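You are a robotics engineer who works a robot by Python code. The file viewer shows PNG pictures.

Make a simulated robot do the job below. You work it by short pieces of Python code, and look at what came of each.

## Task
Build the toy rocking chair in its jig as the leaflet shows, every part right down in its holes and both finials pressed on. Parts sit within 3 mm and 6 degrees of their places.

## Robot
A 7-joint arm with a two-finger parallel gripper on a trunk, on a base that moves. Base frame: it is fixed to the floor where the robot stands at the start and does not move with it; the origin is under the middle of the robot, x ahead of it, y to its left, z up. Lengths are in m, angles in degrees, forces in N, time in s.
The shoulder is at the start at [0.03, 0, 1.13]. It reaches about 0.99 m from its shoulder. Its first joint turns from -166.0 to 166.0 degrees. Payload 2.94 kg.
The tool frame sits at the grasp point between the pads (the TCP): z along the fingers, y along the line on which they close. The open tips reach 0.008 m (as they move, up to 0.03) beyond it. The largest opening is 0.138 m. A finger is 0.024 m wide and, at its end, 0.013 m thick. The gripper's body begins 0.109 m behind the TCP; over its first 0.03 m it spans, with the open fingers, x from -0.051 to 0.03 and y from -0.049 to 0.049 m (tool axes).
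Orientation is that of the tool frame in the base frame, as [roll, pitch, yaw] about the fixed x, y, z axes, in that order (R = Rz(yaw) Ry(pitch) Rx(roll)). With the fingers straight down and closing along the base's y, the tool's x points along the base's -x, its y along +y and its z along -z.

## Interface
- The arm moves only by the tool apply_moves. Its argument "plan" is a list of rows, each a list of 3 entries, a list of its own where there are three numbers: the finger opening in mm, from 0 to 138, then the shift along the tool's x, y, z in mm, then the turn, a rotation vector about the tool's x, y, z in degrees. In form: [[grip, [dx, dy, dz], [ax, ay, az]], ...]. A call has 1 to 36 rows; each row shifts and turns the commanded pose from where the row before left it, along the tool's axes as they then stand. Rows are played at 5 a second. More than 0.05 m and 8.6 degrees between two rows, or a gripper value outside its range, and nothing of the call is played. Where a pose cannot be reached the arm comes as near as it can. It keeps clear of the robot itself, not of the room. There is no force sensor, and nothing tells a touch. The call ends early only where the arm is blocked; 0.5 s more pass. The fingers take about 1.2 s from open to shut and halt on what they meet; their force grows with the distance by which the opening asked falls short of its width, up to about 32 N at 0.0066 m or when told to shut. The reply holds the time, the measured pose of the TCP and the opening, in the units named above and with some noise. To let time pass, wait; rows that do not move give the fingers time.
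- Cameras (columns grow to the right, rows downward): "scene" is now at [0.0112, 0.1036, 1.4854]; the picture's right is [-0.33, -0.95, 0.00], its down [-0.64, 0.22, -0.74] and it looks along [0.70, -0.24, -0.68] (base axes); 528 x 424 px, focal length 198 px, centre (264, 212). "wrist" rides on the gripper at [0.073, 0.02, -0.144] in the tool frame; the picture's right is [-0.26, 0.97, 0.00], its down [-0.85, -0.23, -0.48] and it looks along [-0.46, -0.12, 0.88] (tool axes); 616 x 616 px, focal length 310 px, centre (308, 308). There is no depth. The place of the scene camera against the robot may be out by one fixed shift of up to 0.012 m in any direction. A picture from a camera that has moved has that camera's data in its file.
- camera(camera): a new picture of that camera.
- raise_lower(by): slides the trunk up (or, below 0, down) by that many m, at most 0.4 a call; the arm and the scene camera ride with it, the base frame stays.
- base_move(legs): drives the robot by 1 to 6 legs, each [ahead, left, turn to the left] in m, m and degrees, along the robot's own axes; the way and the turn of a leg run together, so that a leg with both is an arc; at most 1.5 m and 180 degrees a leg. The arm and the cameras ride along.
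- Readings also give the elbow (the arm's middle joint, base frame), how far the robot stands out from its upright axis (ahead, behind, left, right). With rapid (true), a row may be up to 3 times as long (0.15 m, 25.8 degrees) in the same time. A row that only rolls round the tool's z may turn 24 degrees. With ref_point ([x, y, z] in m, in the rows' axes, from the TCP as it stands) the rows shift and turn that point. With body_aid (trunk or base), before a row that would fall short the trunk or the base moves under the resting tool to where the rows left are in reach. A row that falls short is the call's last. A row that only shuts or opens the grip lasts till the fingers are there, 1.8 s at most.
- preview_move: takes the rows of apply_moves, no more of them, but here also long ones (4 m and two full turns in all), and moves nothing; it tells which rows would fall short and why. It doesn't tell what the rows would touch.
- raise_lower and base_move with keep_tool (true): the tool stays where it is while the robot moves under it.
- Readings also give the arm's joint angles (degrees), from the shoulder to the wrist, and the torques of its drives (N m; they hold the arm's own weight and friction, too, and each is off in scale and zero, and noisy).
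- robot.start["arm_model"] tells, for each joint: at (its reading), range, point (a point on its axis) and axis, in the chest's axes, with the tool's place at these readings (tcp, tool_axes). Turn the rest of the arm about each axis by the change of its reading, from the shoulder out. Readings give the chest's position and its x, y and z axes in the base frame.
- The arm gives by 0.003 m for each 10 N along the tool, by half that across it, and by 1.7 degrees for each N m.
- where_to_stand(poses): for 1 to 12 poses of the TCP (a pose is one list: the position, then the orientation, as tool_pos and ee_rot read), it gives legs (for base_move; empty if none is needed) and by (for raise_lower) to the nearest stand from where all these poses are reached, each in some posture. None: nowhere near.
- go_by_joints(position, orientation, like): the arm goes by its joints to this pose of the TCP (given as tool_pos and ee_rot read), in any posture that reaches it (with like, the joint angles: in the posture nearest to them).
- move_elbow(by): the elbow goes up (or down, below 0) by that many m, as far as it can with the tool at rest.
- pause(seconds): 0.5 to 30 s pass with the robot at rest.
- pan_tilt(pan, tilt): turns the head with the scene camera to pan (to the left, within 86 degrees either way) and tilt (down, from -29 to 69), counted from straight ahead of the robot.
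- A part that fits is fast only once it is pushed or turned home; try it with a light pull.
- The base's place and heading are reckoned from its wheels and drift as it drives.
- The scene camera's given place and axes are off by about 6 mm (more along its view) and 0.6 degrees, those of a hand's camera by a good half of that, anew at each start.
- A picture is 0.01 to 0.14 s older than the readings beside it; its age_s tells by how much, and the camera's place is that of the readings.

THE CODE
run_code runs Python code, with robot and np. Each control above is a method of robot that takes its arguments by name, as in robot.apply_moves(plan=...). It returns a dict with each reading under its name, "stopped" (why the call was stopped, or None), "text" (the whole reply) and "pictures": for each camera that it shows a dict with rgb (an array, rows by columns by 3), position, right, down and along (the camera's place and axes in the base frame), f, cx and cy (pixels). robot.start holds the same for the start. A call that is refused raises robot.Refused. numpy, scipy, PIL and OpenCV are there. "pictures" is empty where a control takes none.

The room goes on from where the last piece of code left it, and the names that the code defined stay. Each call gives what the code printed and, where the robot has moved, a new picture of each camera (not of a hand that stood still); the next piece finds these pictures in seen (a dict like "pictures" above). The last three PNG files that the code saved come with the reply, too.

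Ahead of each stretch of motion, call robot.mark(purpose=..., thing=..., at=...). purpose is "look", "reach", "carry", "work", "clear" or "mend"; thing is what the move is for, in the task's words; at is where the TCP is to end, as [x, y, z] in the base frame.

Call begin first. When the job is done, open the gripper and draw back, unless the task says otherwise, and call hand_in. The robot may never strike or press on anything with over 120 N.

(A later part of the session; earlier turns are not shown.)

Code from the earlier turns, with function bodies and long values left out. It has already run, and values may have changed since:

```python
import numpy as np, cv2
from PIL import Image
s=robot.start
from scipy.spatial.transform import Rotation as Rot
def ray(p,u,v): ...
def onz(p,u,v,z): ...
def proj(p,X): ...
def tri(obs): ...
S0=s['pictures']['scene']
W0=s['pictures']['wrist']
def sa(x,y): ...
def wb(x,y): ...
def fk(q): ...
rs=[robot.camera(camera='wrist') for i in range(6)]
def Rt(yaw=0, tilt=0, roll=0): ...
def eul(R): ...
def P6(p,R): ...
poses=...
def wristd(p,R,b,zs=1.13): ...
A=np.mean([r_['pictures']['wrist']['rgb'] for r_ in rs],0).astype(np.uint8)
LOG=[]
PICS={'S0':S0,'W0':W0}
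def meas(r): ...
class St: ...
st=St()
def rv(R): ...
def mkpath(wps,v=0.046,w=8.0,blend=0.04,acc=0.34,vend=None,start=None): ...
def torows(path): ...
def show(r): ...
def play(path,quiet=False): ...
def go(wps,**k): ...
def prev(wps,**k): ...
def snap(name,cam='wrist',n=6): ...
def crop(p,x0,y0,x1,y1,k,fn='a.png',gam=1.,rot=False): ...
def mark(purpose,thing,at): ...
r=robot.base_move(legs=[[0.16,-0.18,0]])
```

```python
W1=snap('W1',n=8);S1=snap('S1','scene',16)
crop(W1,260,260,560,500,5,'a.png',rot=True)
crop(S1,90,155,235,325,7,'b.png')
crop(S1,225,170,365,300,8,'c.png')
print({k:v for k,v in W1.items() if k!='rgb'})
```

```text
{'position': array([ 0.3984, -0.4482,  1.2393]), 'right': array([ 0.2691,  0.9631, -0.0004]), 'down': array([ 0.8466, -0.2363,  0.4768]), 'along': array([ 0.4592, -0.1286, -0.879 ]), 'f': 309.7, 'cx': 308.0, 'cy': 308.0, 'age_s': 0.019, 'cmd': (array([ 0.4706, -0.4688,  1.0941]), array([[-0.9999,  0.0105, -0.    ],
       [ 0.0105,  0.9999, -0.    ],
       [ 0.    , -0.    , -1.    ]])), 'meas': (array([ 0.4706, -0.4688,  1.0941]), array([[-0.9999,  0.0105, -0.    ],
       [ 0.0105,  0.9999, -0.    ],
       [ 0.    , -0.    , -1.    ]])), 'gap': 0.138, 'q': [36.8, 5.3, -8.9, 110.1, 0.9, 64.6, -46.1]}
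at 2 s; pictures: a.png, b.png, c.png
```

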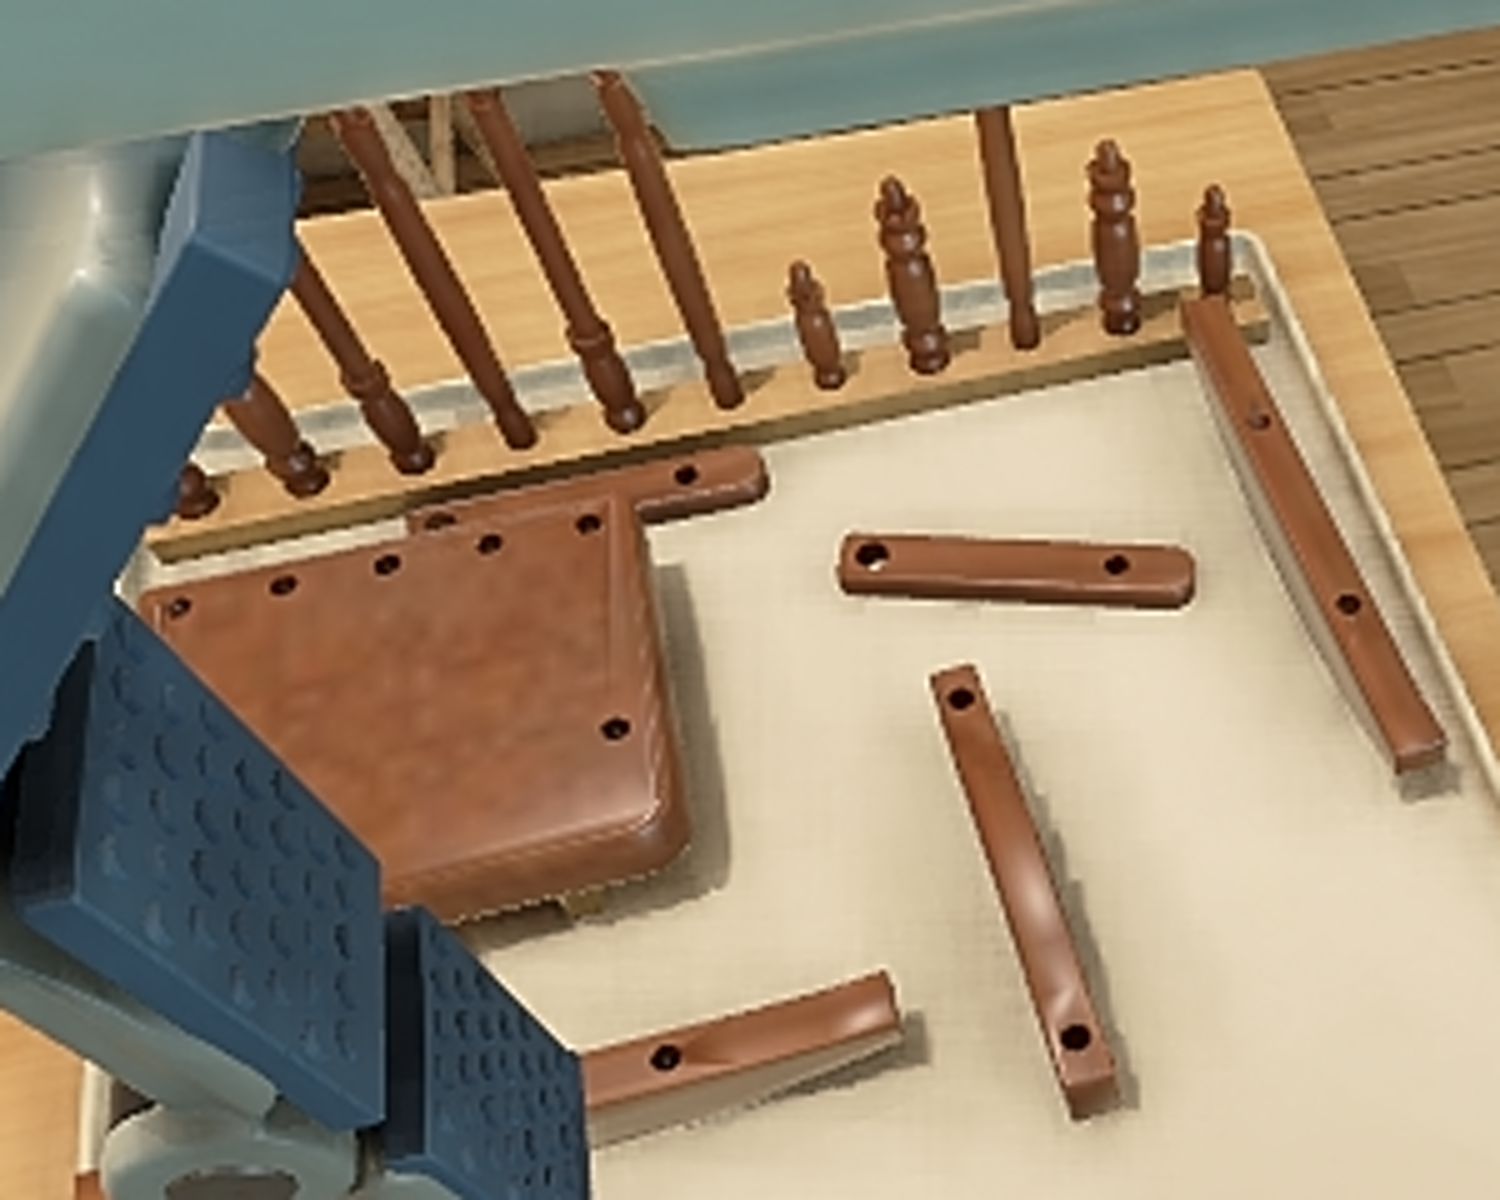

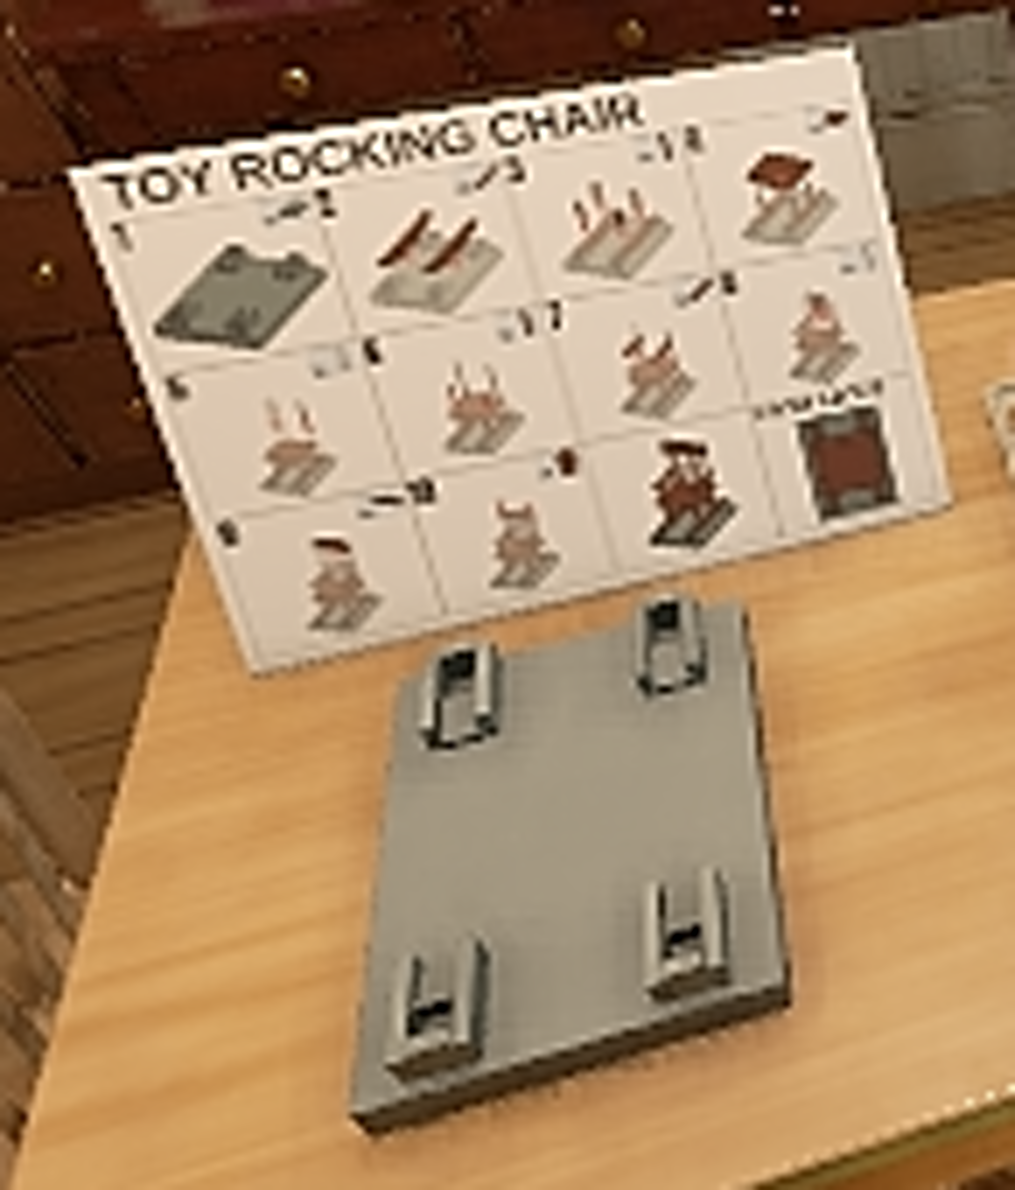

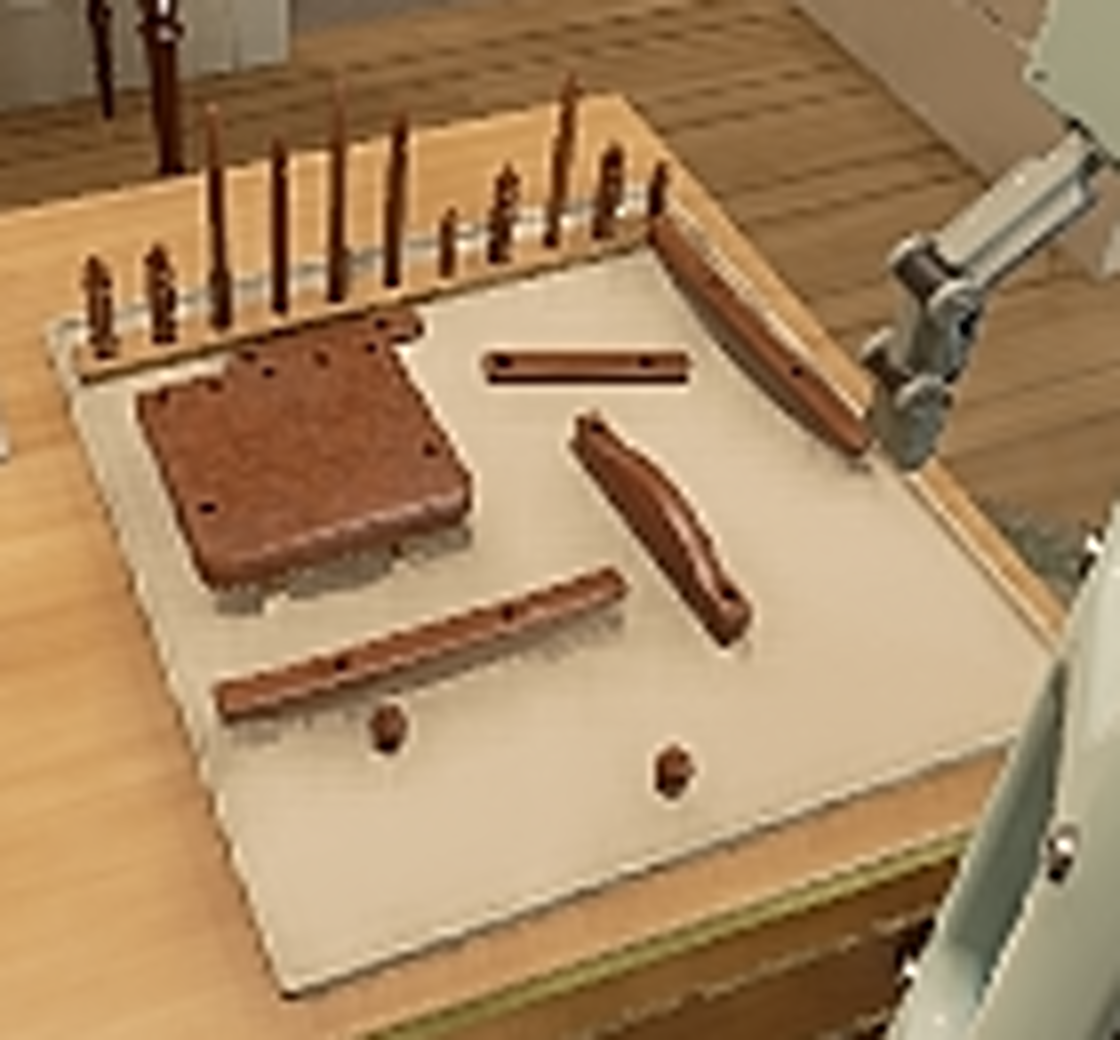

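```python
def camrel(p):
    tp,tR=p['meas'];C=np.c_[p['right'],p['down'],p['along']]
    return tR.T@(p['position']-tp),tR.T@C
print(camrel(PICS['W0']),camrel(W1))
CP=np.array([.073,.0197,-.1445]);CR=Rot.from_matrix(camrel(W1)[1]).as_matrix()
def vcam(p,R):
    C=R@CR;return dict(position=np.array(p)+R@CP,right=C[:,0],down=C[:,1],along=C[:,2],f=309.7,cx=308.,cy=308.)
mask=np.zeros((616,616),np.uint8)
for poly in ([(178,310),(198,345),(168,390),(120,465),(138,515),(75,540),(25,445),(105,355)],[(441,243),(470,240),(530,255),(616,298),(616,490),(500,475),(535,380),(443,290)],[(0,552),(130,515),(430,470),(570,466),(616,480),(616,616),(0,616)]):
    cv2.fillPoly(mask,[np.array(poly)],1)
def s1b(x,y): return (S1,90+x/7-.5,155+y/7-.5)
def s0b(x,y): return (PICS['S0'],140+x/6-.5,130+y/6-.5)
LC=[tri([s1b(*a),s0b(*b)]) for a,b in (((70,168),(88,140)),((852,42),(622,68)),((953,505),(680,415)),((250,676),(195,520)))]
for c in LC: print(c)
LC=np.array([c[0] for c in LC])
g=np.array([(LC[0]*(1-a)+LC[1]*a)*(1-b)+(LC[3]*(1-a)+LC[2]*a)*b for a in np.linspace(.02,.98,13) for b in np.linspace(.1,.98,9)])
best=[]
for tilt in (25,30,35,40,45,50):
  for yaw in (-10,0,10,20):
    R=Rt(yaw,tilt)
    for x in np.arange(.6,.82,.02):
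      for y in np.arange(-.0,.2,.025):
        for z in np.arange(.98,1.22,.02):
            c=vcam((x,y,z),R);uv=proj(c,g)
            if uv.min()<3 or uv.max()>612: continue
            if mask[uv[:,1].astype(int),uv[:,0].astype(int)].any(): continue
            U=uv.reshape(13,9,2);a=np.abs(np.cross(U[1:,:-1]-U[:-1,:-1],U[:-1,1:]-U[:-1,:-1]))
            best.append((a.min(),a.mean(),tilt,yaw,x,y,z))
best=np.array(best)
for t in (25,30,35,40,45,50):
    b=best[best[:,2]==t]
    if len(b): print(b[np.argmax(b[:,0])])
```

```text
(array([ 0.0736,  0.02  , -0.144 ]), array([[-0.2641, -0.8479, -0.4597],
       [ 0.9645, -0.2317, -0.1266],
       [ 0.0009, -0.4768,  0.8791]])) (array([ 0.0724,  0.0198, -0.1452]), array([[-0.259 , -0.849 , -0.4605],
       [ 0.9659, -0.2274, -0.1238],
       [ 0.0004, -0.4768,  0.879 ]]))
(array([1.0178, 0.3095, 1.0566]), [array([-0.1, -0.1]), array([0.1, 0.1])])
(array([ 1.0242, -0.128 ,  1.0533]), [array([ 0., -0.]), array([0., 0.])])
(array([ 0.867 , -0.1249,  0.7783]), [array([-0.2, -0.2]), array([0.2, 0.2])])
(array([0.8592, 0.3109, 0.7851]), [array([0.1, 0.1]), array([-0.1, -0.1])])
[499.2336 558.7557  25.      10.       0.8      0.175    1.2   ]
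[626.7912 648.9005  30.      10.       0.8      0.175    1.18  ]
[705.9448 755.1833  35.      10.       0.8      0.175    1.16  ]
[744.466  879.0935  40.      10.       0.8      0.175    1.14  ]
[696.326 903.777  45.     10.      0.78    0.15    1.12 ]
[635.0065 898.433   50.      10.       0.76     0.125    1.12  ]
at 2 s; pictures: none, as the robot has not moved
```

```python
o=S1['position'];k=(o[2]-.815)/(o[2]-.782);LC=o+(LC-o)*k;print(LC)
g=np.array([(LC[0]*(1-a)+LC[1]*a)*(1-b)+(LC[3]*(1-a)+LC[2]*a)*b for a in np.linspace(.02,.98,13) for b in np.linspace(.1,.98,9)])
best=[]
for tilt in (35,40):
  for yaw in (0,5,10,15):
    R=Rt(yaw,tilt)
    for x in np.arange(.66,.8,.01):
      for y in np.arange(.08,.2,.02):
        for z in np.arange(1.08,1.22,.01):
            c=vcam((x,y,z),R);uv=proj(c,g)
            if uv.min()<12 or uv.max()>604: continue
            if mask[uv[:,1].astype(int),uv[:,0].astype(int)].any(): continue
            U=uv.reshape(13,9,2);a=np.abs(np.cross(U[1:,:-1]-U[:-1,:-1],U[:-1,1:]-U[:-1,:-1]))
            best.append((a.min(),a.mean(),tilt,yaw,x,y,z))
best=np.array(best);b=best[np.argmax(best[:,0])];print(b)
T=b[4:7];RT=Rt(b[3],b[2])
prev([(T,RT,138)])
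mark('look','leaflet',T)
r=go([(T,RT,138)])
L1=snap('L1',n=8)
print(camrel(L1))
```

```text
[[ 0.9782  0.2912  1.0767]
 [ 0.9843 -0.1258  1.0736]
 [ 0.8345 -0.1228  0.8115]
 [ 0.8271  0.2926  0.818 ]]
[824.4927 887.0995  35.      10.       0.8      0.14     1.15  ]
18 rows
every row is in reach
t 6.4 pos [0.7981 0.1383 1.1484] err mm [-1.9 -1.7 -1.6] rot err [ 0.05  0.21 -0.04] gap 0.138 stop None q [-20.6, 28.3, 19.4, 78.3, -32.4, 46.2, 41.6] tq [0.61, -17.03, 1.49, -7.92, -0.45, -0.9, 0.11]
(array([ 0.0705,  0.0199, -0.1463]), array([[-0.2602, -0.8496, -0.4587],
       [ 0.9655, -0.2291, -0.1235],
       [-0.0001, -0.475 ,  0.88  ]]))
at 6 s; pictures: scene, wrist
```

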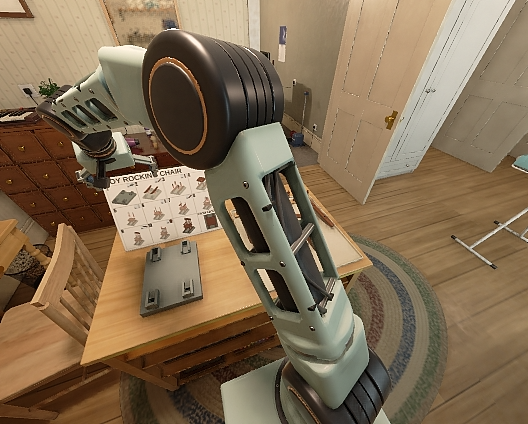

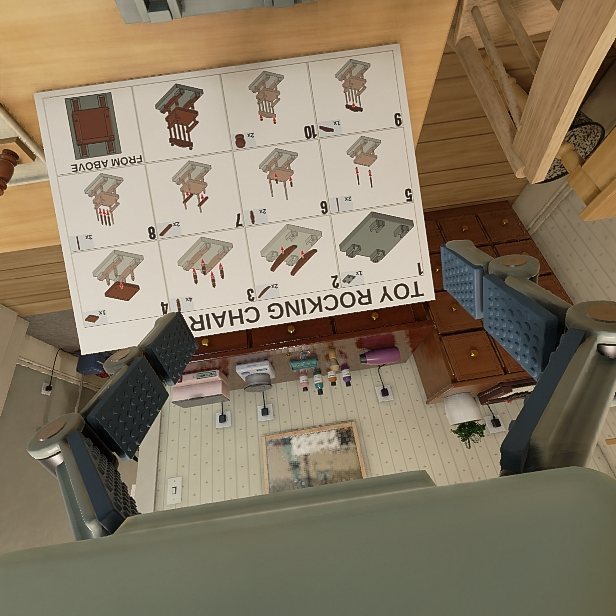

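```python
L1=snap('L1',n=16)
src=np.float32([[435,299],[81,355],[34,93],[399,43]]);Wd,Hd=2460,1800
H=cv2.getPerspectiveTransform(src,np.float32([[0,0],[Wd,0],[Wd,Hd],[0,Hd]]))
LF=np.clip(cv2.warpPerspective(L1['rgb'],H,(Wd,Hd),flags=cv2.INTER_CUBIC)*1.25,0,255).astype(np.uint8)
Image.fromarray(LF[150:1300,:1260]).save('a.png');Image.fromarray(LF[150:1300,1200:]).save('b.png');Image.fromarray(LF[1200:]).resize((1968,480)).save('c.png')
print(L1['position'],L1['along'],L1['right'])
```

```text
[0.6554 0.1333 1.2283] [ 0.8869  0.031  -0.461 ] [0.0435 0.9877 0.15  ]
at 6 s; pictures: a.png, b.png, c.png
```

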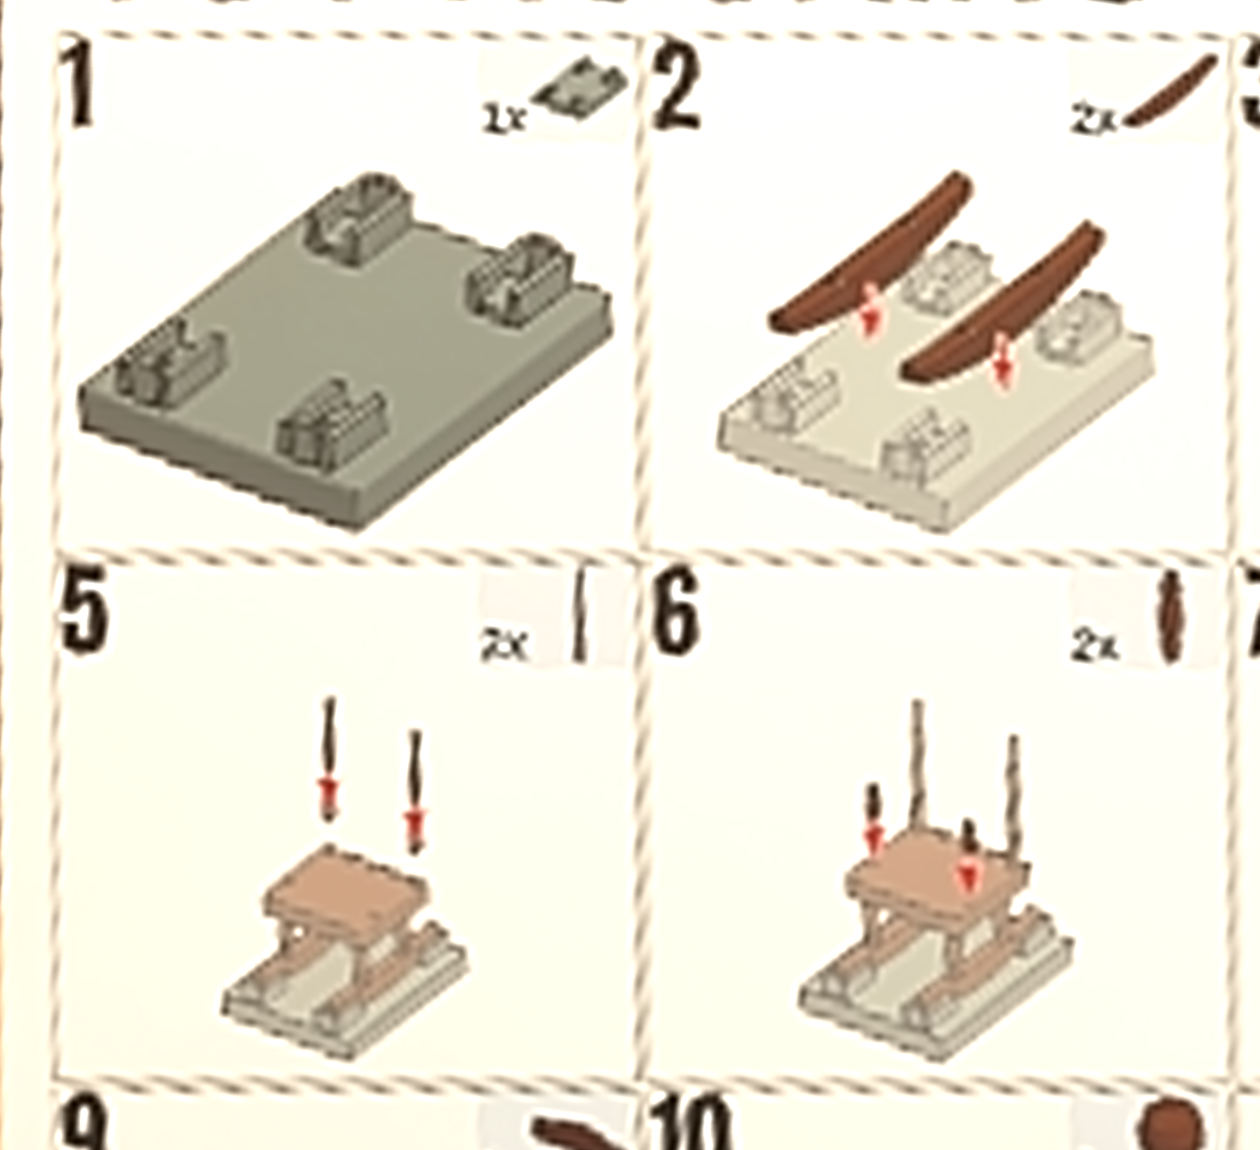

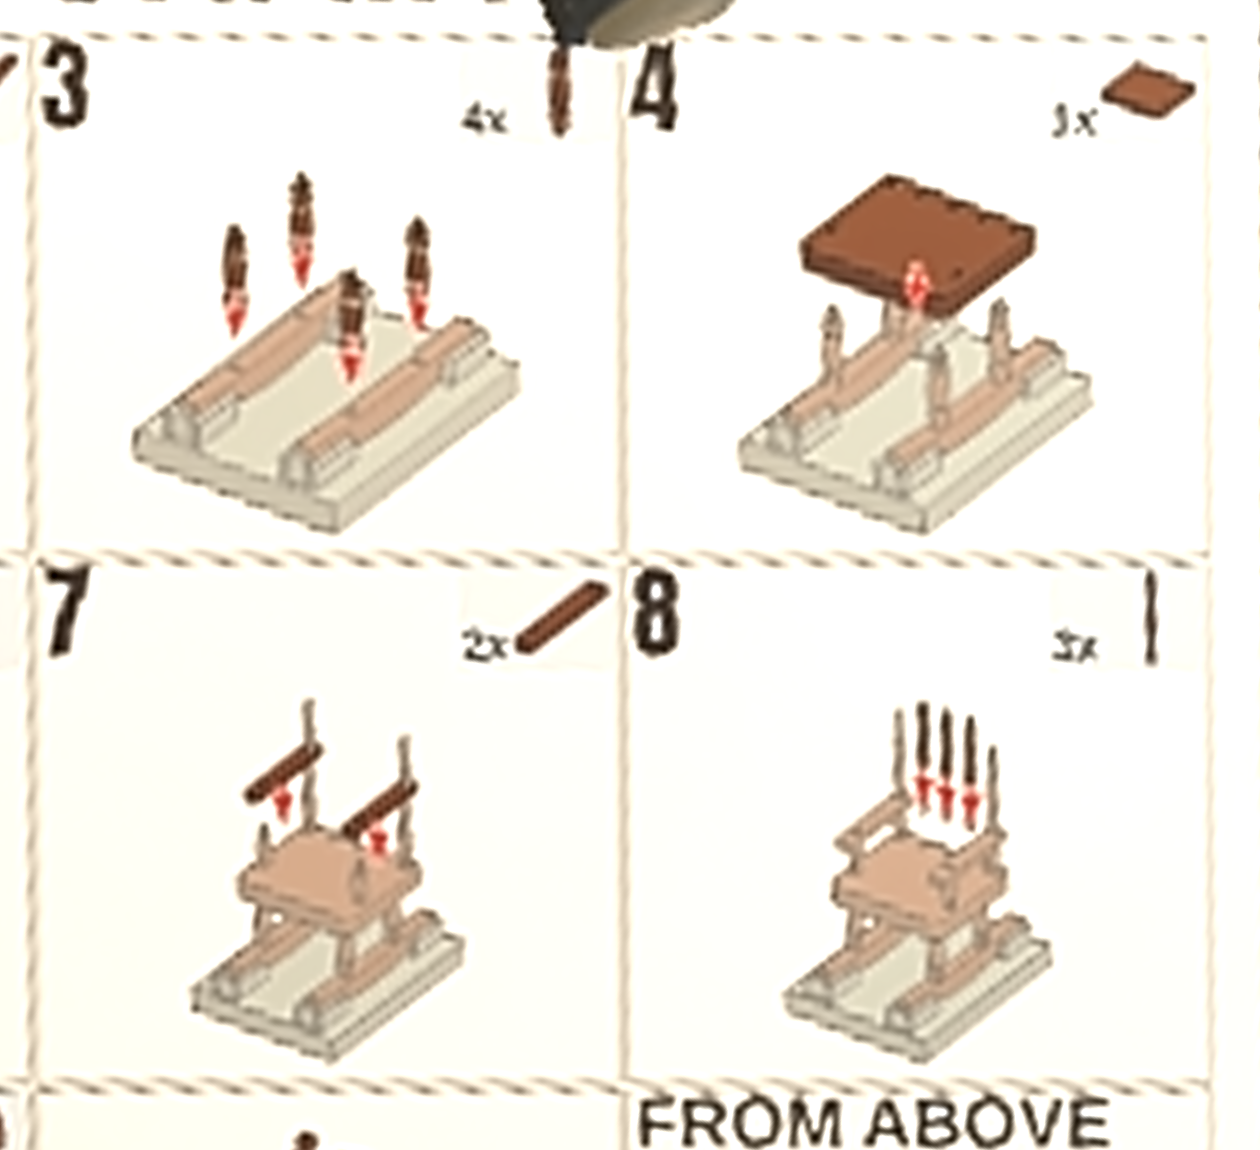

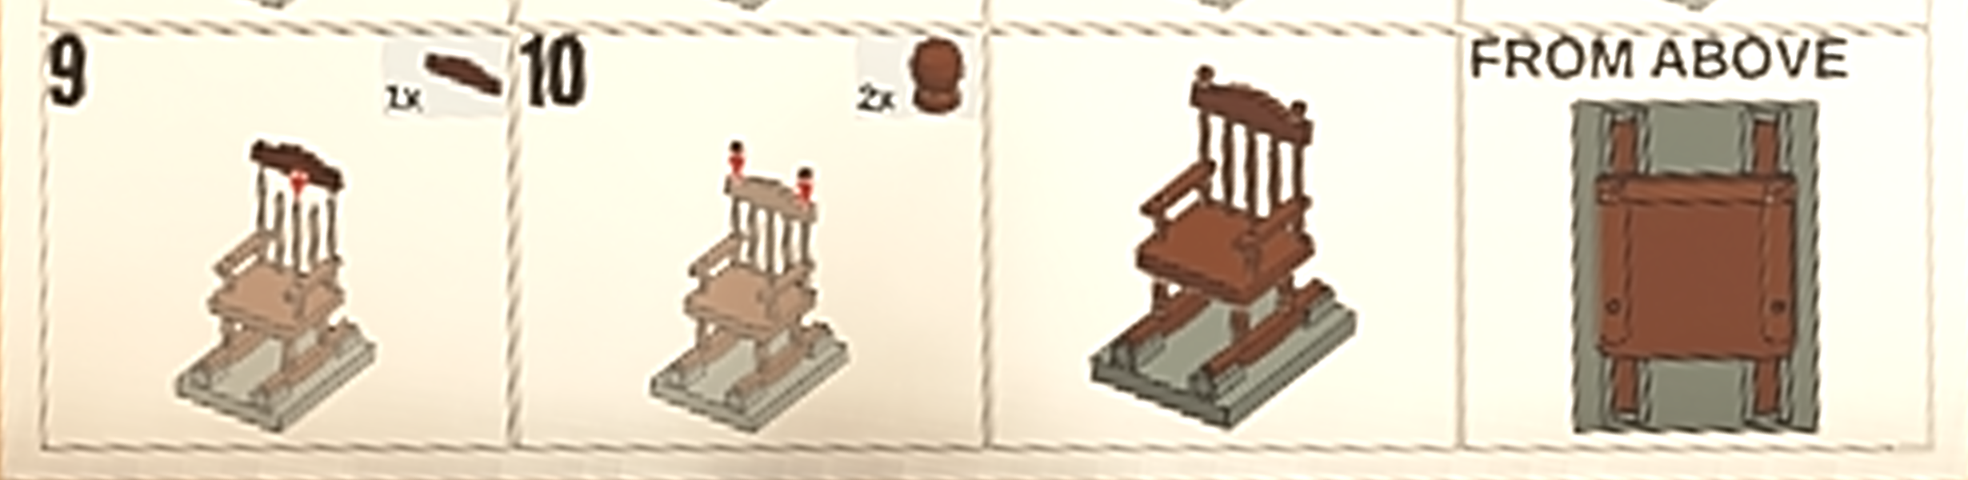

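```python
def camtool(p):
    C=Rot.from_matrix(np.c_[p['right'],p['down'],p['along']]).as_matrix();R=C@CR.T
    return p['position']-R@CP,R
ims=[]
for i in range(6):
    r=robot.pause(seconds=0.5);p=robot.camera(camera='wrist')['pictures']['wrist'];ims.append(p['rgb'])
    a,A=meas(r);b,B=camtool(p)
    print(r['time'],np.round((a-st.p)*1e3,1),np.round(rv(A@st.R.T),2),'| cam',np.round((b-st.p)*1e3,1),np.round(rv(B@st.R.T),2),r['chest position'],r['joint angles'])
g0=cv2.cvtColor(L1['rgb'],cv2.COLOR_RGB2GRAY)[40:300,40:400].astype(np.float32)
for im in ims: print(cv2.phaseCorrelate(g0,cv2.cvtColor(im,cv2.COLOR_RGB2GRAY)[40:300,40:400].astype(np.float32)))
```

```text
6.9 [-1.7 -1.4 -1.8] [0.16 0.03 0.01] | cam [-0.8 -1.1  0.8] [ 0.2   0.25 -0.04] [0.1621, -0.1837, 1.1296] [-20.6, 28.3, 19.4, 78.4, -32.5, 46.0, 41.7]
7.4 [-1.7 -1.4 -1.7] [0.16 0.03 0.01] | cam [-0.9 -1.   0.8] [ 0.2   0.25 -0.03] [0.1621, -0.1837, 1.1296] [-20.6, 28.3, 19.4, 78.4, -32.4, 46.0, 41.7]
7.9 [-1.7 -1.4 -1.7] [0.16 0.03 0.01] | cam [-0.9 -1.   0.8] [ 0.2   0.25 -0.03] [0.1621, -0.1837, 1.1296] [-20.6, 28.3, 19.4, 78.4, -32.4, 46.0, 41.7]
8.4 [-1.7 -1.4 -1.7] [0.16 0.03 0.01] | cam [-0.9 -1.   0.8] [ 0.2   0.25 -0.03] [0.1621, -0.1837, 1.1296] [-20.6, 28.3, 19.4, 78.4, -32.4, 46.0, 41.7]
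8.9 [-1.7 -1.4 -1.7] [0.16 0.03 0.01] | cam [-0.9 -1.   0.8] [ 0.2   0.25 -0.03] [0.1621, -0.1837, 1.1296] [-20.6, 28.3, 19.4, 78.4, -32.4, 46.0, 41.7]
9.4 [-1.7 -1.4 -1.7] [0.16 0.03 0.01] | cam [-0.9 -1.   0.8] [ 0.2   0.25 -0.03] [0.1621, -0.1837, 1.1296] [-20.6, 28.3, 19.4, 78.4, -32.4, 46.0, 41.7]
((-0.5769978339830857, -0.2553160334478548), 0.9486335826606908)
((-0.596270011494596, -0.32117318864268896), 0.9449185968720863)
((-0.6192796394257982, -0.3203111348882146), 0.9466245448736497)
((-0.6106443610878216, -0.30407117845518883), 0.9460511977584274)
((-0.6035556895985792, -0.3037894035641102), 0.9470865511796112)
((-0.6016721613316633, -0.3067792526693438), 0.9475624963579845)
at 9 s; pictures: scene, wrist
```

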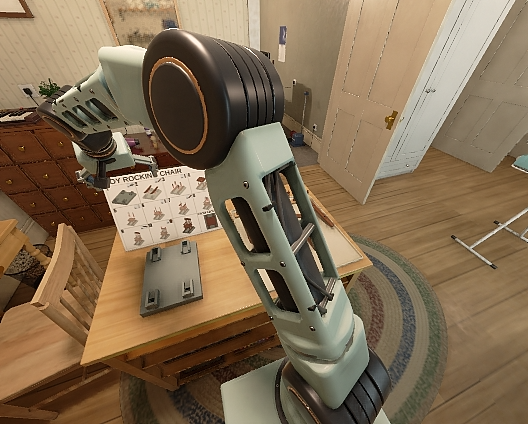

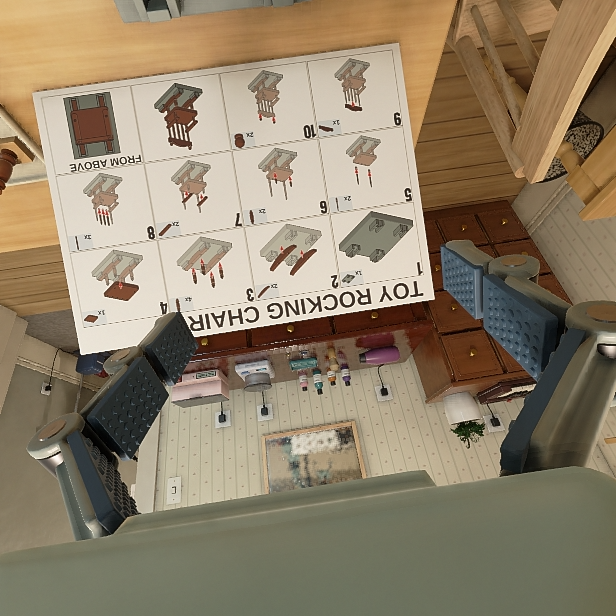

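```python
L1=snap('L1',n=6)
W0=PICS['W0']
def wb(x,y): return (W0,160+x/4-.5,270+y/4-.5)
def w1(x,y): return (W1,560-x/5-.5,500-y/5-.5)
def s1c(x,y): return (S1,225+x/8-.5,170+y/8-.5)
pairs=dict(r1h2=((676,497),(666,1057),(508,611)),seatFR=((732,691),(615,728),(431,449)),seatB5=((774,806),(588,523),(372,347)),seatB4=((839,795),(489,543),(322,358)),seatB3=((904,784),(387,564),(269,372)),seatB2=((971,772),(283,585),(214,385)),seatB1=((1037,760),(177,607),(163,398)),
 crestA=((409,507),(1076,1036),(729,593)),crestB=((517,695),(960,698),(594,427)),arm1big=((602,766),(872,553),(502,361)),arm1sm=((435,760),(1116,564),(647,361)),arm2sm=((737,814),(685,474),(381,325)),r2h1=((264,747),(1349,603),(797,372)),r2h2=((338,852),(1259,419),None))
M0={}
for n,(a,b,c) in pairs.items():
    X,e=tri([wb(*a),w1(*b)]);M0[n]=X;print(n,X,e, None if c is None else proj(S1,X)-s1c(*c)[1:])
for n,q in dict(fl=(368,1135),fr=(790,1005)).items(): print(n,onz(*s1b(*q),.815))
for n,q in dict(fl=(352,1112),fr=(790,980),br=(745,605),bl=(402,682)).items(): print(n,onz(*s1b(*q),.835))
```

```text
r1h2 [ 0.6303 -0.3317  0.8254] [array([-0.4, -0.5]), array([0.6, 0.5])] [-3.6326 -0.2256]
seatFR [ 0.7415 -0.3316  0.8421] [array([-0.3, -0.4]), array([0.5, 0.4])] [-3.7671 -0.9355]
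seatB5 [ 0.8335 -0.3294  0.8414] [array([-0.2, -0.4]), array([0.4, 0.4])] [-3.9018 -0.9559]
seatB4 [ 0.8336 -0.296   0.8411] [array([-0.3, -0.4]), array([0.4, 0.4])] [-4.2242 -0.7347]
seatB3 [ 0.8317 -0.2629  0.8424] [array([-0.2, -0.4]), array([0.4, 0.4])] [-4.0941 -0.832 ]
seatB2 [ 0.8313 -0.2293  0.8424] [array([-0.2, -0.3]), array([0.3, 0.3])] [-4.047  -0.7549]
seatB1 [ 0.8287 -0.1968  0.8439] [array([-0.1, -0.2]), array([0.2, 0.2])] [-4.3011 -0.6314]
crestA [ 0.6051 -0.449   0.8249] [array([-0.6, -0.5]), array([0.8, 0.6])] [-3.3626 -0.8133]
crestB [ 0.7385 -0.4387  0.8246] [array([-0.4, -0.5]), array([0.6, 0.5])] [-2.778  -0.6557]
arm1big [ 0.83   -0.4192  0.8047] [array([-0.3, -0.4]), array([0.4, 0.4])] [-3.2885 -0.9076]
arm1sm [ 0.8003 -0.5051  0.8052] [array([-0.4, -0.6]), array([0.6, 0.6])] [-3.4111 -1.074 ]
arm2sm [ 0.8871 -0.3566  0.8067] [array([-0.2, -0.4]), array([0.4, 0.4])] [-3.7309 -1.0391]
r2h1 [ 0.7445 -0.5771  0.8229] [array([-0.5, -0.5]), array([0.7, 0.6])] [-3.1557 -1.1146]
r2h2 [ 0.839  -0.5716  0.8228] [array([-0.1, -0.2]), array([0.2, 0.2])] None
fl [0.5297 0.2052 0.815 ]
fr [0.5262 0.0176 0.815 ]
fl [0.532  0.2043 0.835 ]
fr [0.5279 0.0132 0.835 ]
br [0.7702 0.0119 0.835 ]
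bl [0.7778 0.2014 0.835 ]
at 9 s; pictures: none, as the robot has not moved
```

```python
jig=np.array([[.53,.205,.83],[.53,.015,.83],[.79,.012,.83],[.79,.2,.83]])
T=np.array([.67,.06,1.02]);RT=Rt(15,0)
print(proj(vcam(T,RT),jig))
prev([(T,RT,138)])
def settle(t=0.5):
    r=robot.pause(seconds=t);st.last=r;return r
mark('reach','rocker',T)
r=go([(T,RT,138)]);show(settle())
J1=snap('J1',n=8)
```

```text
[[478.5585  53.7875]
 [255.0574  53.8518]
 [269.6372 317.9433]
 [419.9848 317.9525]]
7 rows
every row is in reach
t 11.3 pos [0.669  0.0599 1.0189] err mm [-1.  -0.1 -1.1] rot err [0.1  0.03 0.  ] gap 0.138 stop None q [-8.4, 32.5, 27.6, 87.7, -16.2, 63.8, 24.0] tq [-0.39, -15.61, 2.2, -6.82, -0.02, 0.07, 0.1]
t 11.8 pos [0.6692 0.0601 1.0191] err mm [-0.8  0.1 -0.9] rot err [0.1  0.03 0.  ] gap 0.138 stop None q [-8.5, 32.6, 27.5, 87.6, -16.2, 63.9, 24.1] tq [-0.21, -15.66, 2.68, -6.77, 0.03, -0.05, 0.06]
at 12 s; pictures: scene, wrist
```

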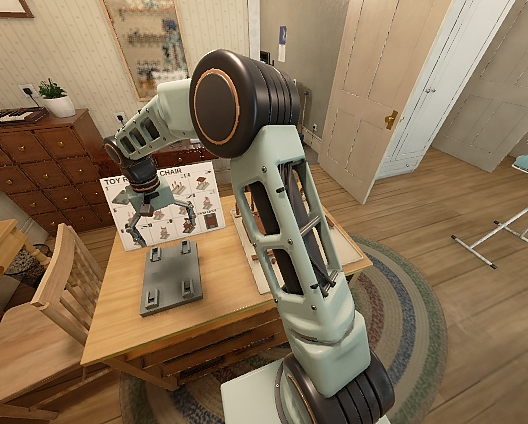

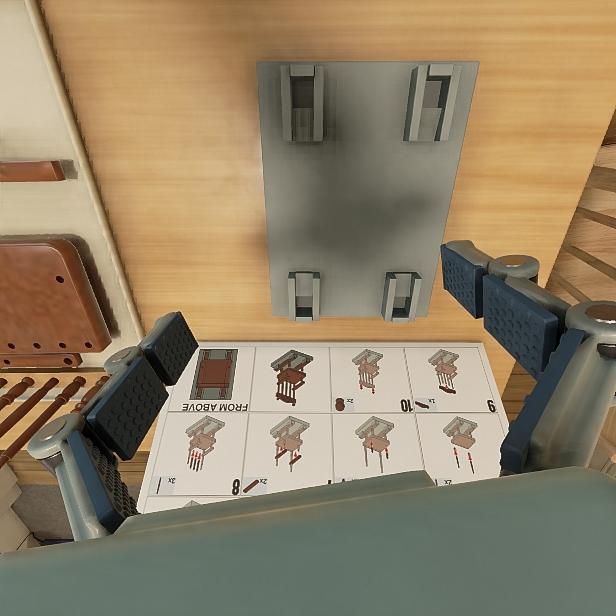

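```python
crop(J1,245,50,495,160,6,'a.png');crop(J1,260,255,440,335,8,'b.png');crop(L1,100,0,320,40,6,'c.png')
print(camtool(J1)[0]-st.p,rv(camtool(J1)[1]@st.R.T))
sift=cv2.SIFT_create(contrastThreshold=0.01)
def gray(p): return cv2.cvtColor(np.clip(p['rgb'],0,255).astype(np.float32),cv2.COLOR_RGB2GRAY)
```

```text
[-0.0009  0.0005 -0.0007] [-0.2037  0.0306 -0.232 ]
at 12 s; pictures: a.png, b.png, c.png
```

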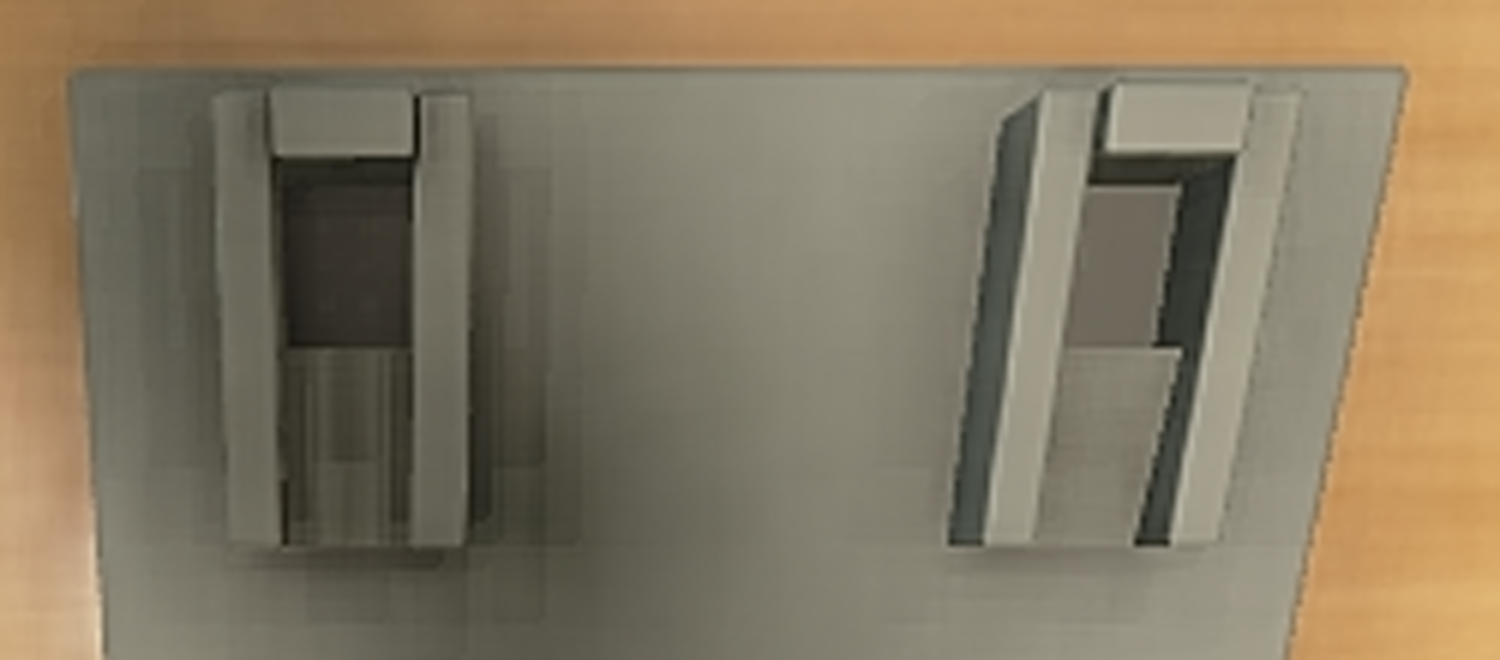

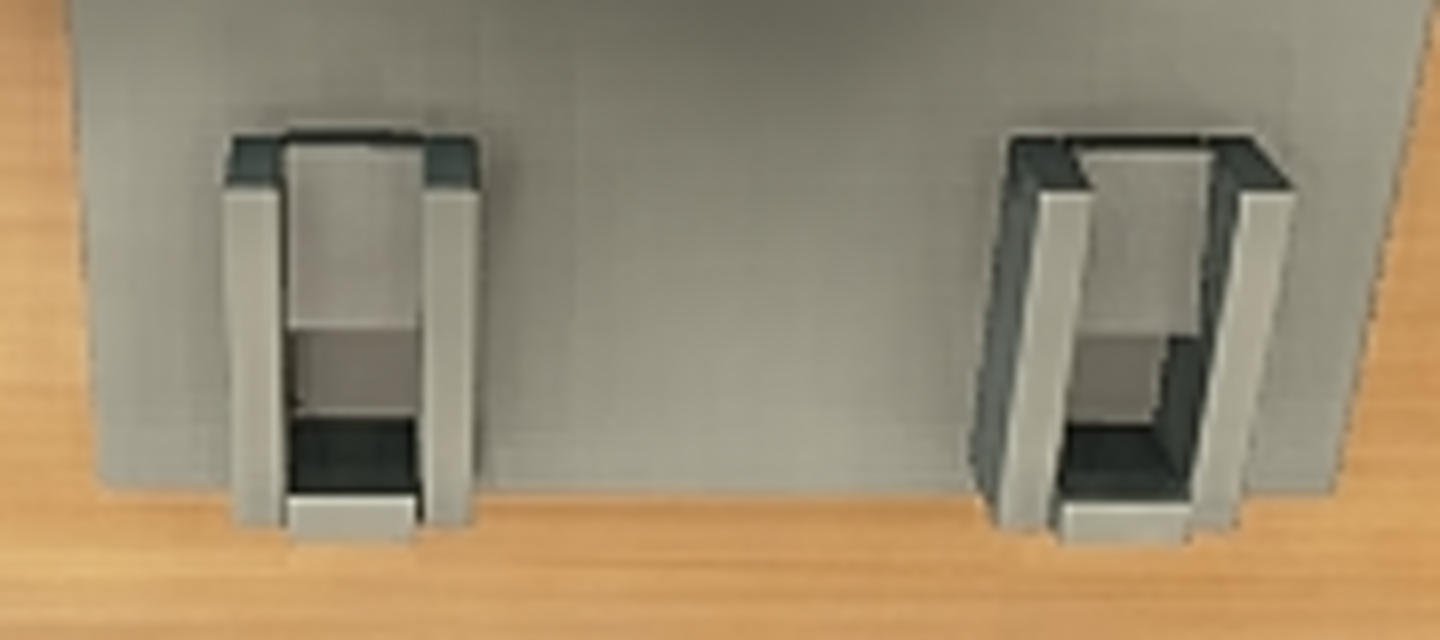

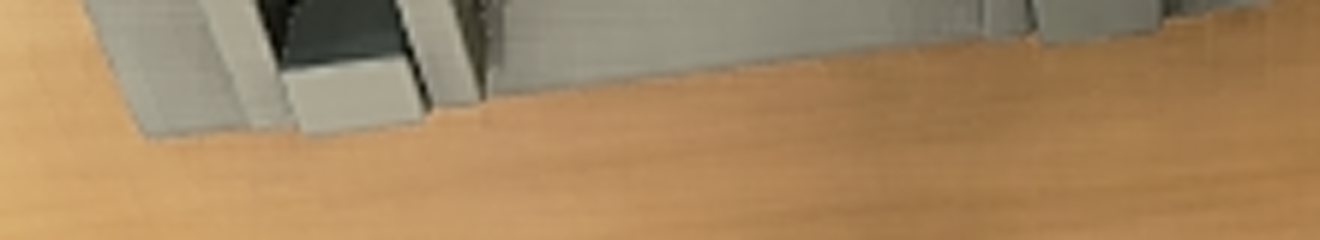

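```python
from scipy.optimize import least_squares
OBS={}   # (pic,name)->(u,v) continuous px
def ob(pic,fr,**pts):
    x0,y0,k=fr
    for n,(x,y) in pts.items(): OBS[(pic,n)]=(x0+x/k,y0+y/k)
def blob(p,u,v,r=5,frac=.5):
    g=p['rgb'][...,0];x0,y0=int(u)-r,int(v)-r
    a=g[y0:y0+2*r+1,x0:x0+2*r+1]
    bg=np.median(np.r_[a[0],a[-1],a[:,0],a[:,-1]]);lo=a.min()
    w=np.clip((bg*.75-a)/(bg*.75-max(lo,bg*.3)),0,1)
    n,lab=cv2.connectedComponents((w>0).astype(np.uint8));w=w*(lab==lab.flat[np.argmin(a)])
    yy,xx=np.mgrid[:a.shape[0],:a.shape[1]]
    return x0+.5+(w*xx).sum()/w.sum(),y0+.5+(w*yy).sum()/w.sum()
for n,(a,b,c) in pairs.items():
    OBS[('W0',n)]=(160+a[0]/4,270+a[1]/4);OBS[('W1',n)]=(560-b[0]/5,500-b[1]/5)
ob('W0',(160,270,4),r1h1=(883,453),seatFL=(1014,637))
ob('J1',(245,50,6),jFR=(68,68),jFL=(1408,70),bFR0=(270,90),bFR1=(414,90),bFR2=(414,156),bFR3=(273,156),bFL0=(1113,86),bFL1=(1250,86),bFL2=(1240,153),bFL3=(1104,153))
ob('J1',(260,255,8),jBR=(100,490),jBL=(1337,494),bBR0=(289,496),bBR1=(416,496),bBR2=(416,541),bBR3=(290,541),bBL0=(1063,502),bBL1=(1192,502),bBL2=(1187,543),bBL3=(1059,543))
ob('L1',(100,0,6),jBR=(143,137),bBR0=(281,72),bBR1=(405,56),bBR2=(425,120),bBR3=(302,135))
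for n,q in dict(seatFL=(59,279),seatB1=(88,345),seatB2=(48,345),seatB3=(11,345)).items(): OBS[('J1',n)]=blob(J1,*q,r=7)
def gmask(p):
    m=mask.copy() if p['gap']>.13 else np.maximum(mask,cv2.fillPoly(np.zeros_like(mask),[np.array([(25,445),(170,270),(300,230),(470,230),(616,290),(616,616),(0,616)])],1))
    return (cv2.dilate(m,np.ones((9,9),np.uint8))==0).astype(np.uint8)
def feats(p):
    if 'kp' not in p:
        g=cv2.resize(gray(p),None,fx=2,fy=2,interpolation=cv2.INTER_CUBIC)
        kp,d=sift.detectAndCompute(np.clip(g,0,255).astype(np.uint8),cv2.resize(gmask(p),None,fx=2,fy=2,interpolation=cv2.INTER_NEAREST))
        p['kp']=(np.array([k.pt for k in kp])+.25)/2;p['de']=d
    return p['kp'],p['de']
def match(a,b,tol=3.,zr=(.75,1.15)):
    A,B=PICS[a],PICS[b];ka,da=feats(A);kb,db=feats(B);out=[]
    for m,n in cv2.BFMatcher().knnMatch(da,db,k=2):
        if m.distance<.75*n.distance:
            X,e=tri([(A,*ka[m.queryIdx]),(B,*kb[m.trainIdx])])
            if np.abs(e).max()<tol and zr[0]<X[2]<zr[1]: out.append((m.queryIdx,m.trainIdx,X,e))
    return out
for a,b in (('L1','J1'),('W1','J1'),('W0','W1'),('W0','J1')):
    m=match(a,b);print(a,b,len(m))
for n in ('jBR','bBR0','bBR1','bBR2','bBR3','seatB1','seatB2','seatB3'):
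    print(n,tri([(PICS[p],*uv) for (p,k),uv in OBS.items() if k==n and p!='W0']))
```

```text
L1 J1 273
W1 J1 3
W0 W1 40
W0 J1 2
jBR (array([0.7808, 0.0159, 0.8402]), [array([-0.5,  0.4]), array([ 0.5, -0.8])])
bBR0 (array([0.7678, 0.0457, 0.8645]), [array([-0.6,  0.5]), array([ 0.5, -0.9])])
bBR1 (array([0.7675, 0.0634, 0.865 ]), [array([-0.6,  0.5]), array([ 0.5, -0.9])])
bBR2 (array([0.7742, 0.0634, 0.8661]), [array([-0.6,  0.5]), array([ 0.5, -0.9])])
bBR3 (array([0.7742, 0.0457, 0.8661]), [array([-0.6,  0.5]), array([ 0.5, -0.9])])
seatB1 (array([ 0.8112, -0.206 ,  0.8587]), [array([-0.2, -1. ]), array([-0.5,  1.3])])
seatB2 (array([ 0.8031, -0.2434,  0.8683]), [array([-0. , -0.2]), array([-0.1,  0.2])])
seatB3 (array([ 0.7976, -0.2779,  0.8752]), [array([0.1, 0.6]), array([ 0.4, -0.8])])
at 12 s; pictures: none, as the robot has not moved
```

```python
crop(J1,0,140,160,460,4,'a.png')
print({k:v for k,v in OBS.items() if k[1].startswith('seat')})
for n in ('seatB1','seatB2','seatB3'): print(onz(J1,*OBS[('J1',n)],.858),onz(W1,*OBS[('W1',n)],.858))
```

```text
{('W0', 'seatFR'): (343.0, 442.75), ('W1', 'seatFR'): (437.0, 354.4), ('W0', 'seatB5'): (353.5, 471.5), ('W1', 'seatB5'): (442.4, 395.4), ('W0', 'seatB4'): (369.75, 468.75), ('W1', 'seatB4'): (462.2, 391.4), ('W0', 'seatB3'): (386.0, 466.0), ('W1', 'seatB3'): (482.6, 387.2), ('W0', 'seatB2'): (402.75, 463.0), ('W1', 'seatB2'): (503.4, 383.0), ('W0', 'seatB1'): (419.25, 460.0), ('W1', 'seatB1'): (524.6, 378.6), ('W0', 'seatFL'): (413.5, 429.25), ('J1', 'seatFL'): (np.float64(59.90262871150528), np.float64(279.4802199371626)), ('J1', 'seatB1'): (np.float64(88.34315446625598), np.float64(345.24539254996324)), ('J1', 'seatB2'): (np.float64(48.5), np.float64(345.5)), ('J1', 'seatB3'): (np.float64(11.389740960693851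), np.float64(346.11188877405334))}
[ 0.8098 -0.2054  0.858 ] [ 0.8142 -0.2052  0.858 ]
[ 0.8101 -0.2537  0.858 ] [ 0.8148 -0.2376  0.858 ]
[ 0.8109 -0.2991  0.858 ] [ 0.815 -0.27   0.858]
at 12 s; pictures: a.png
```

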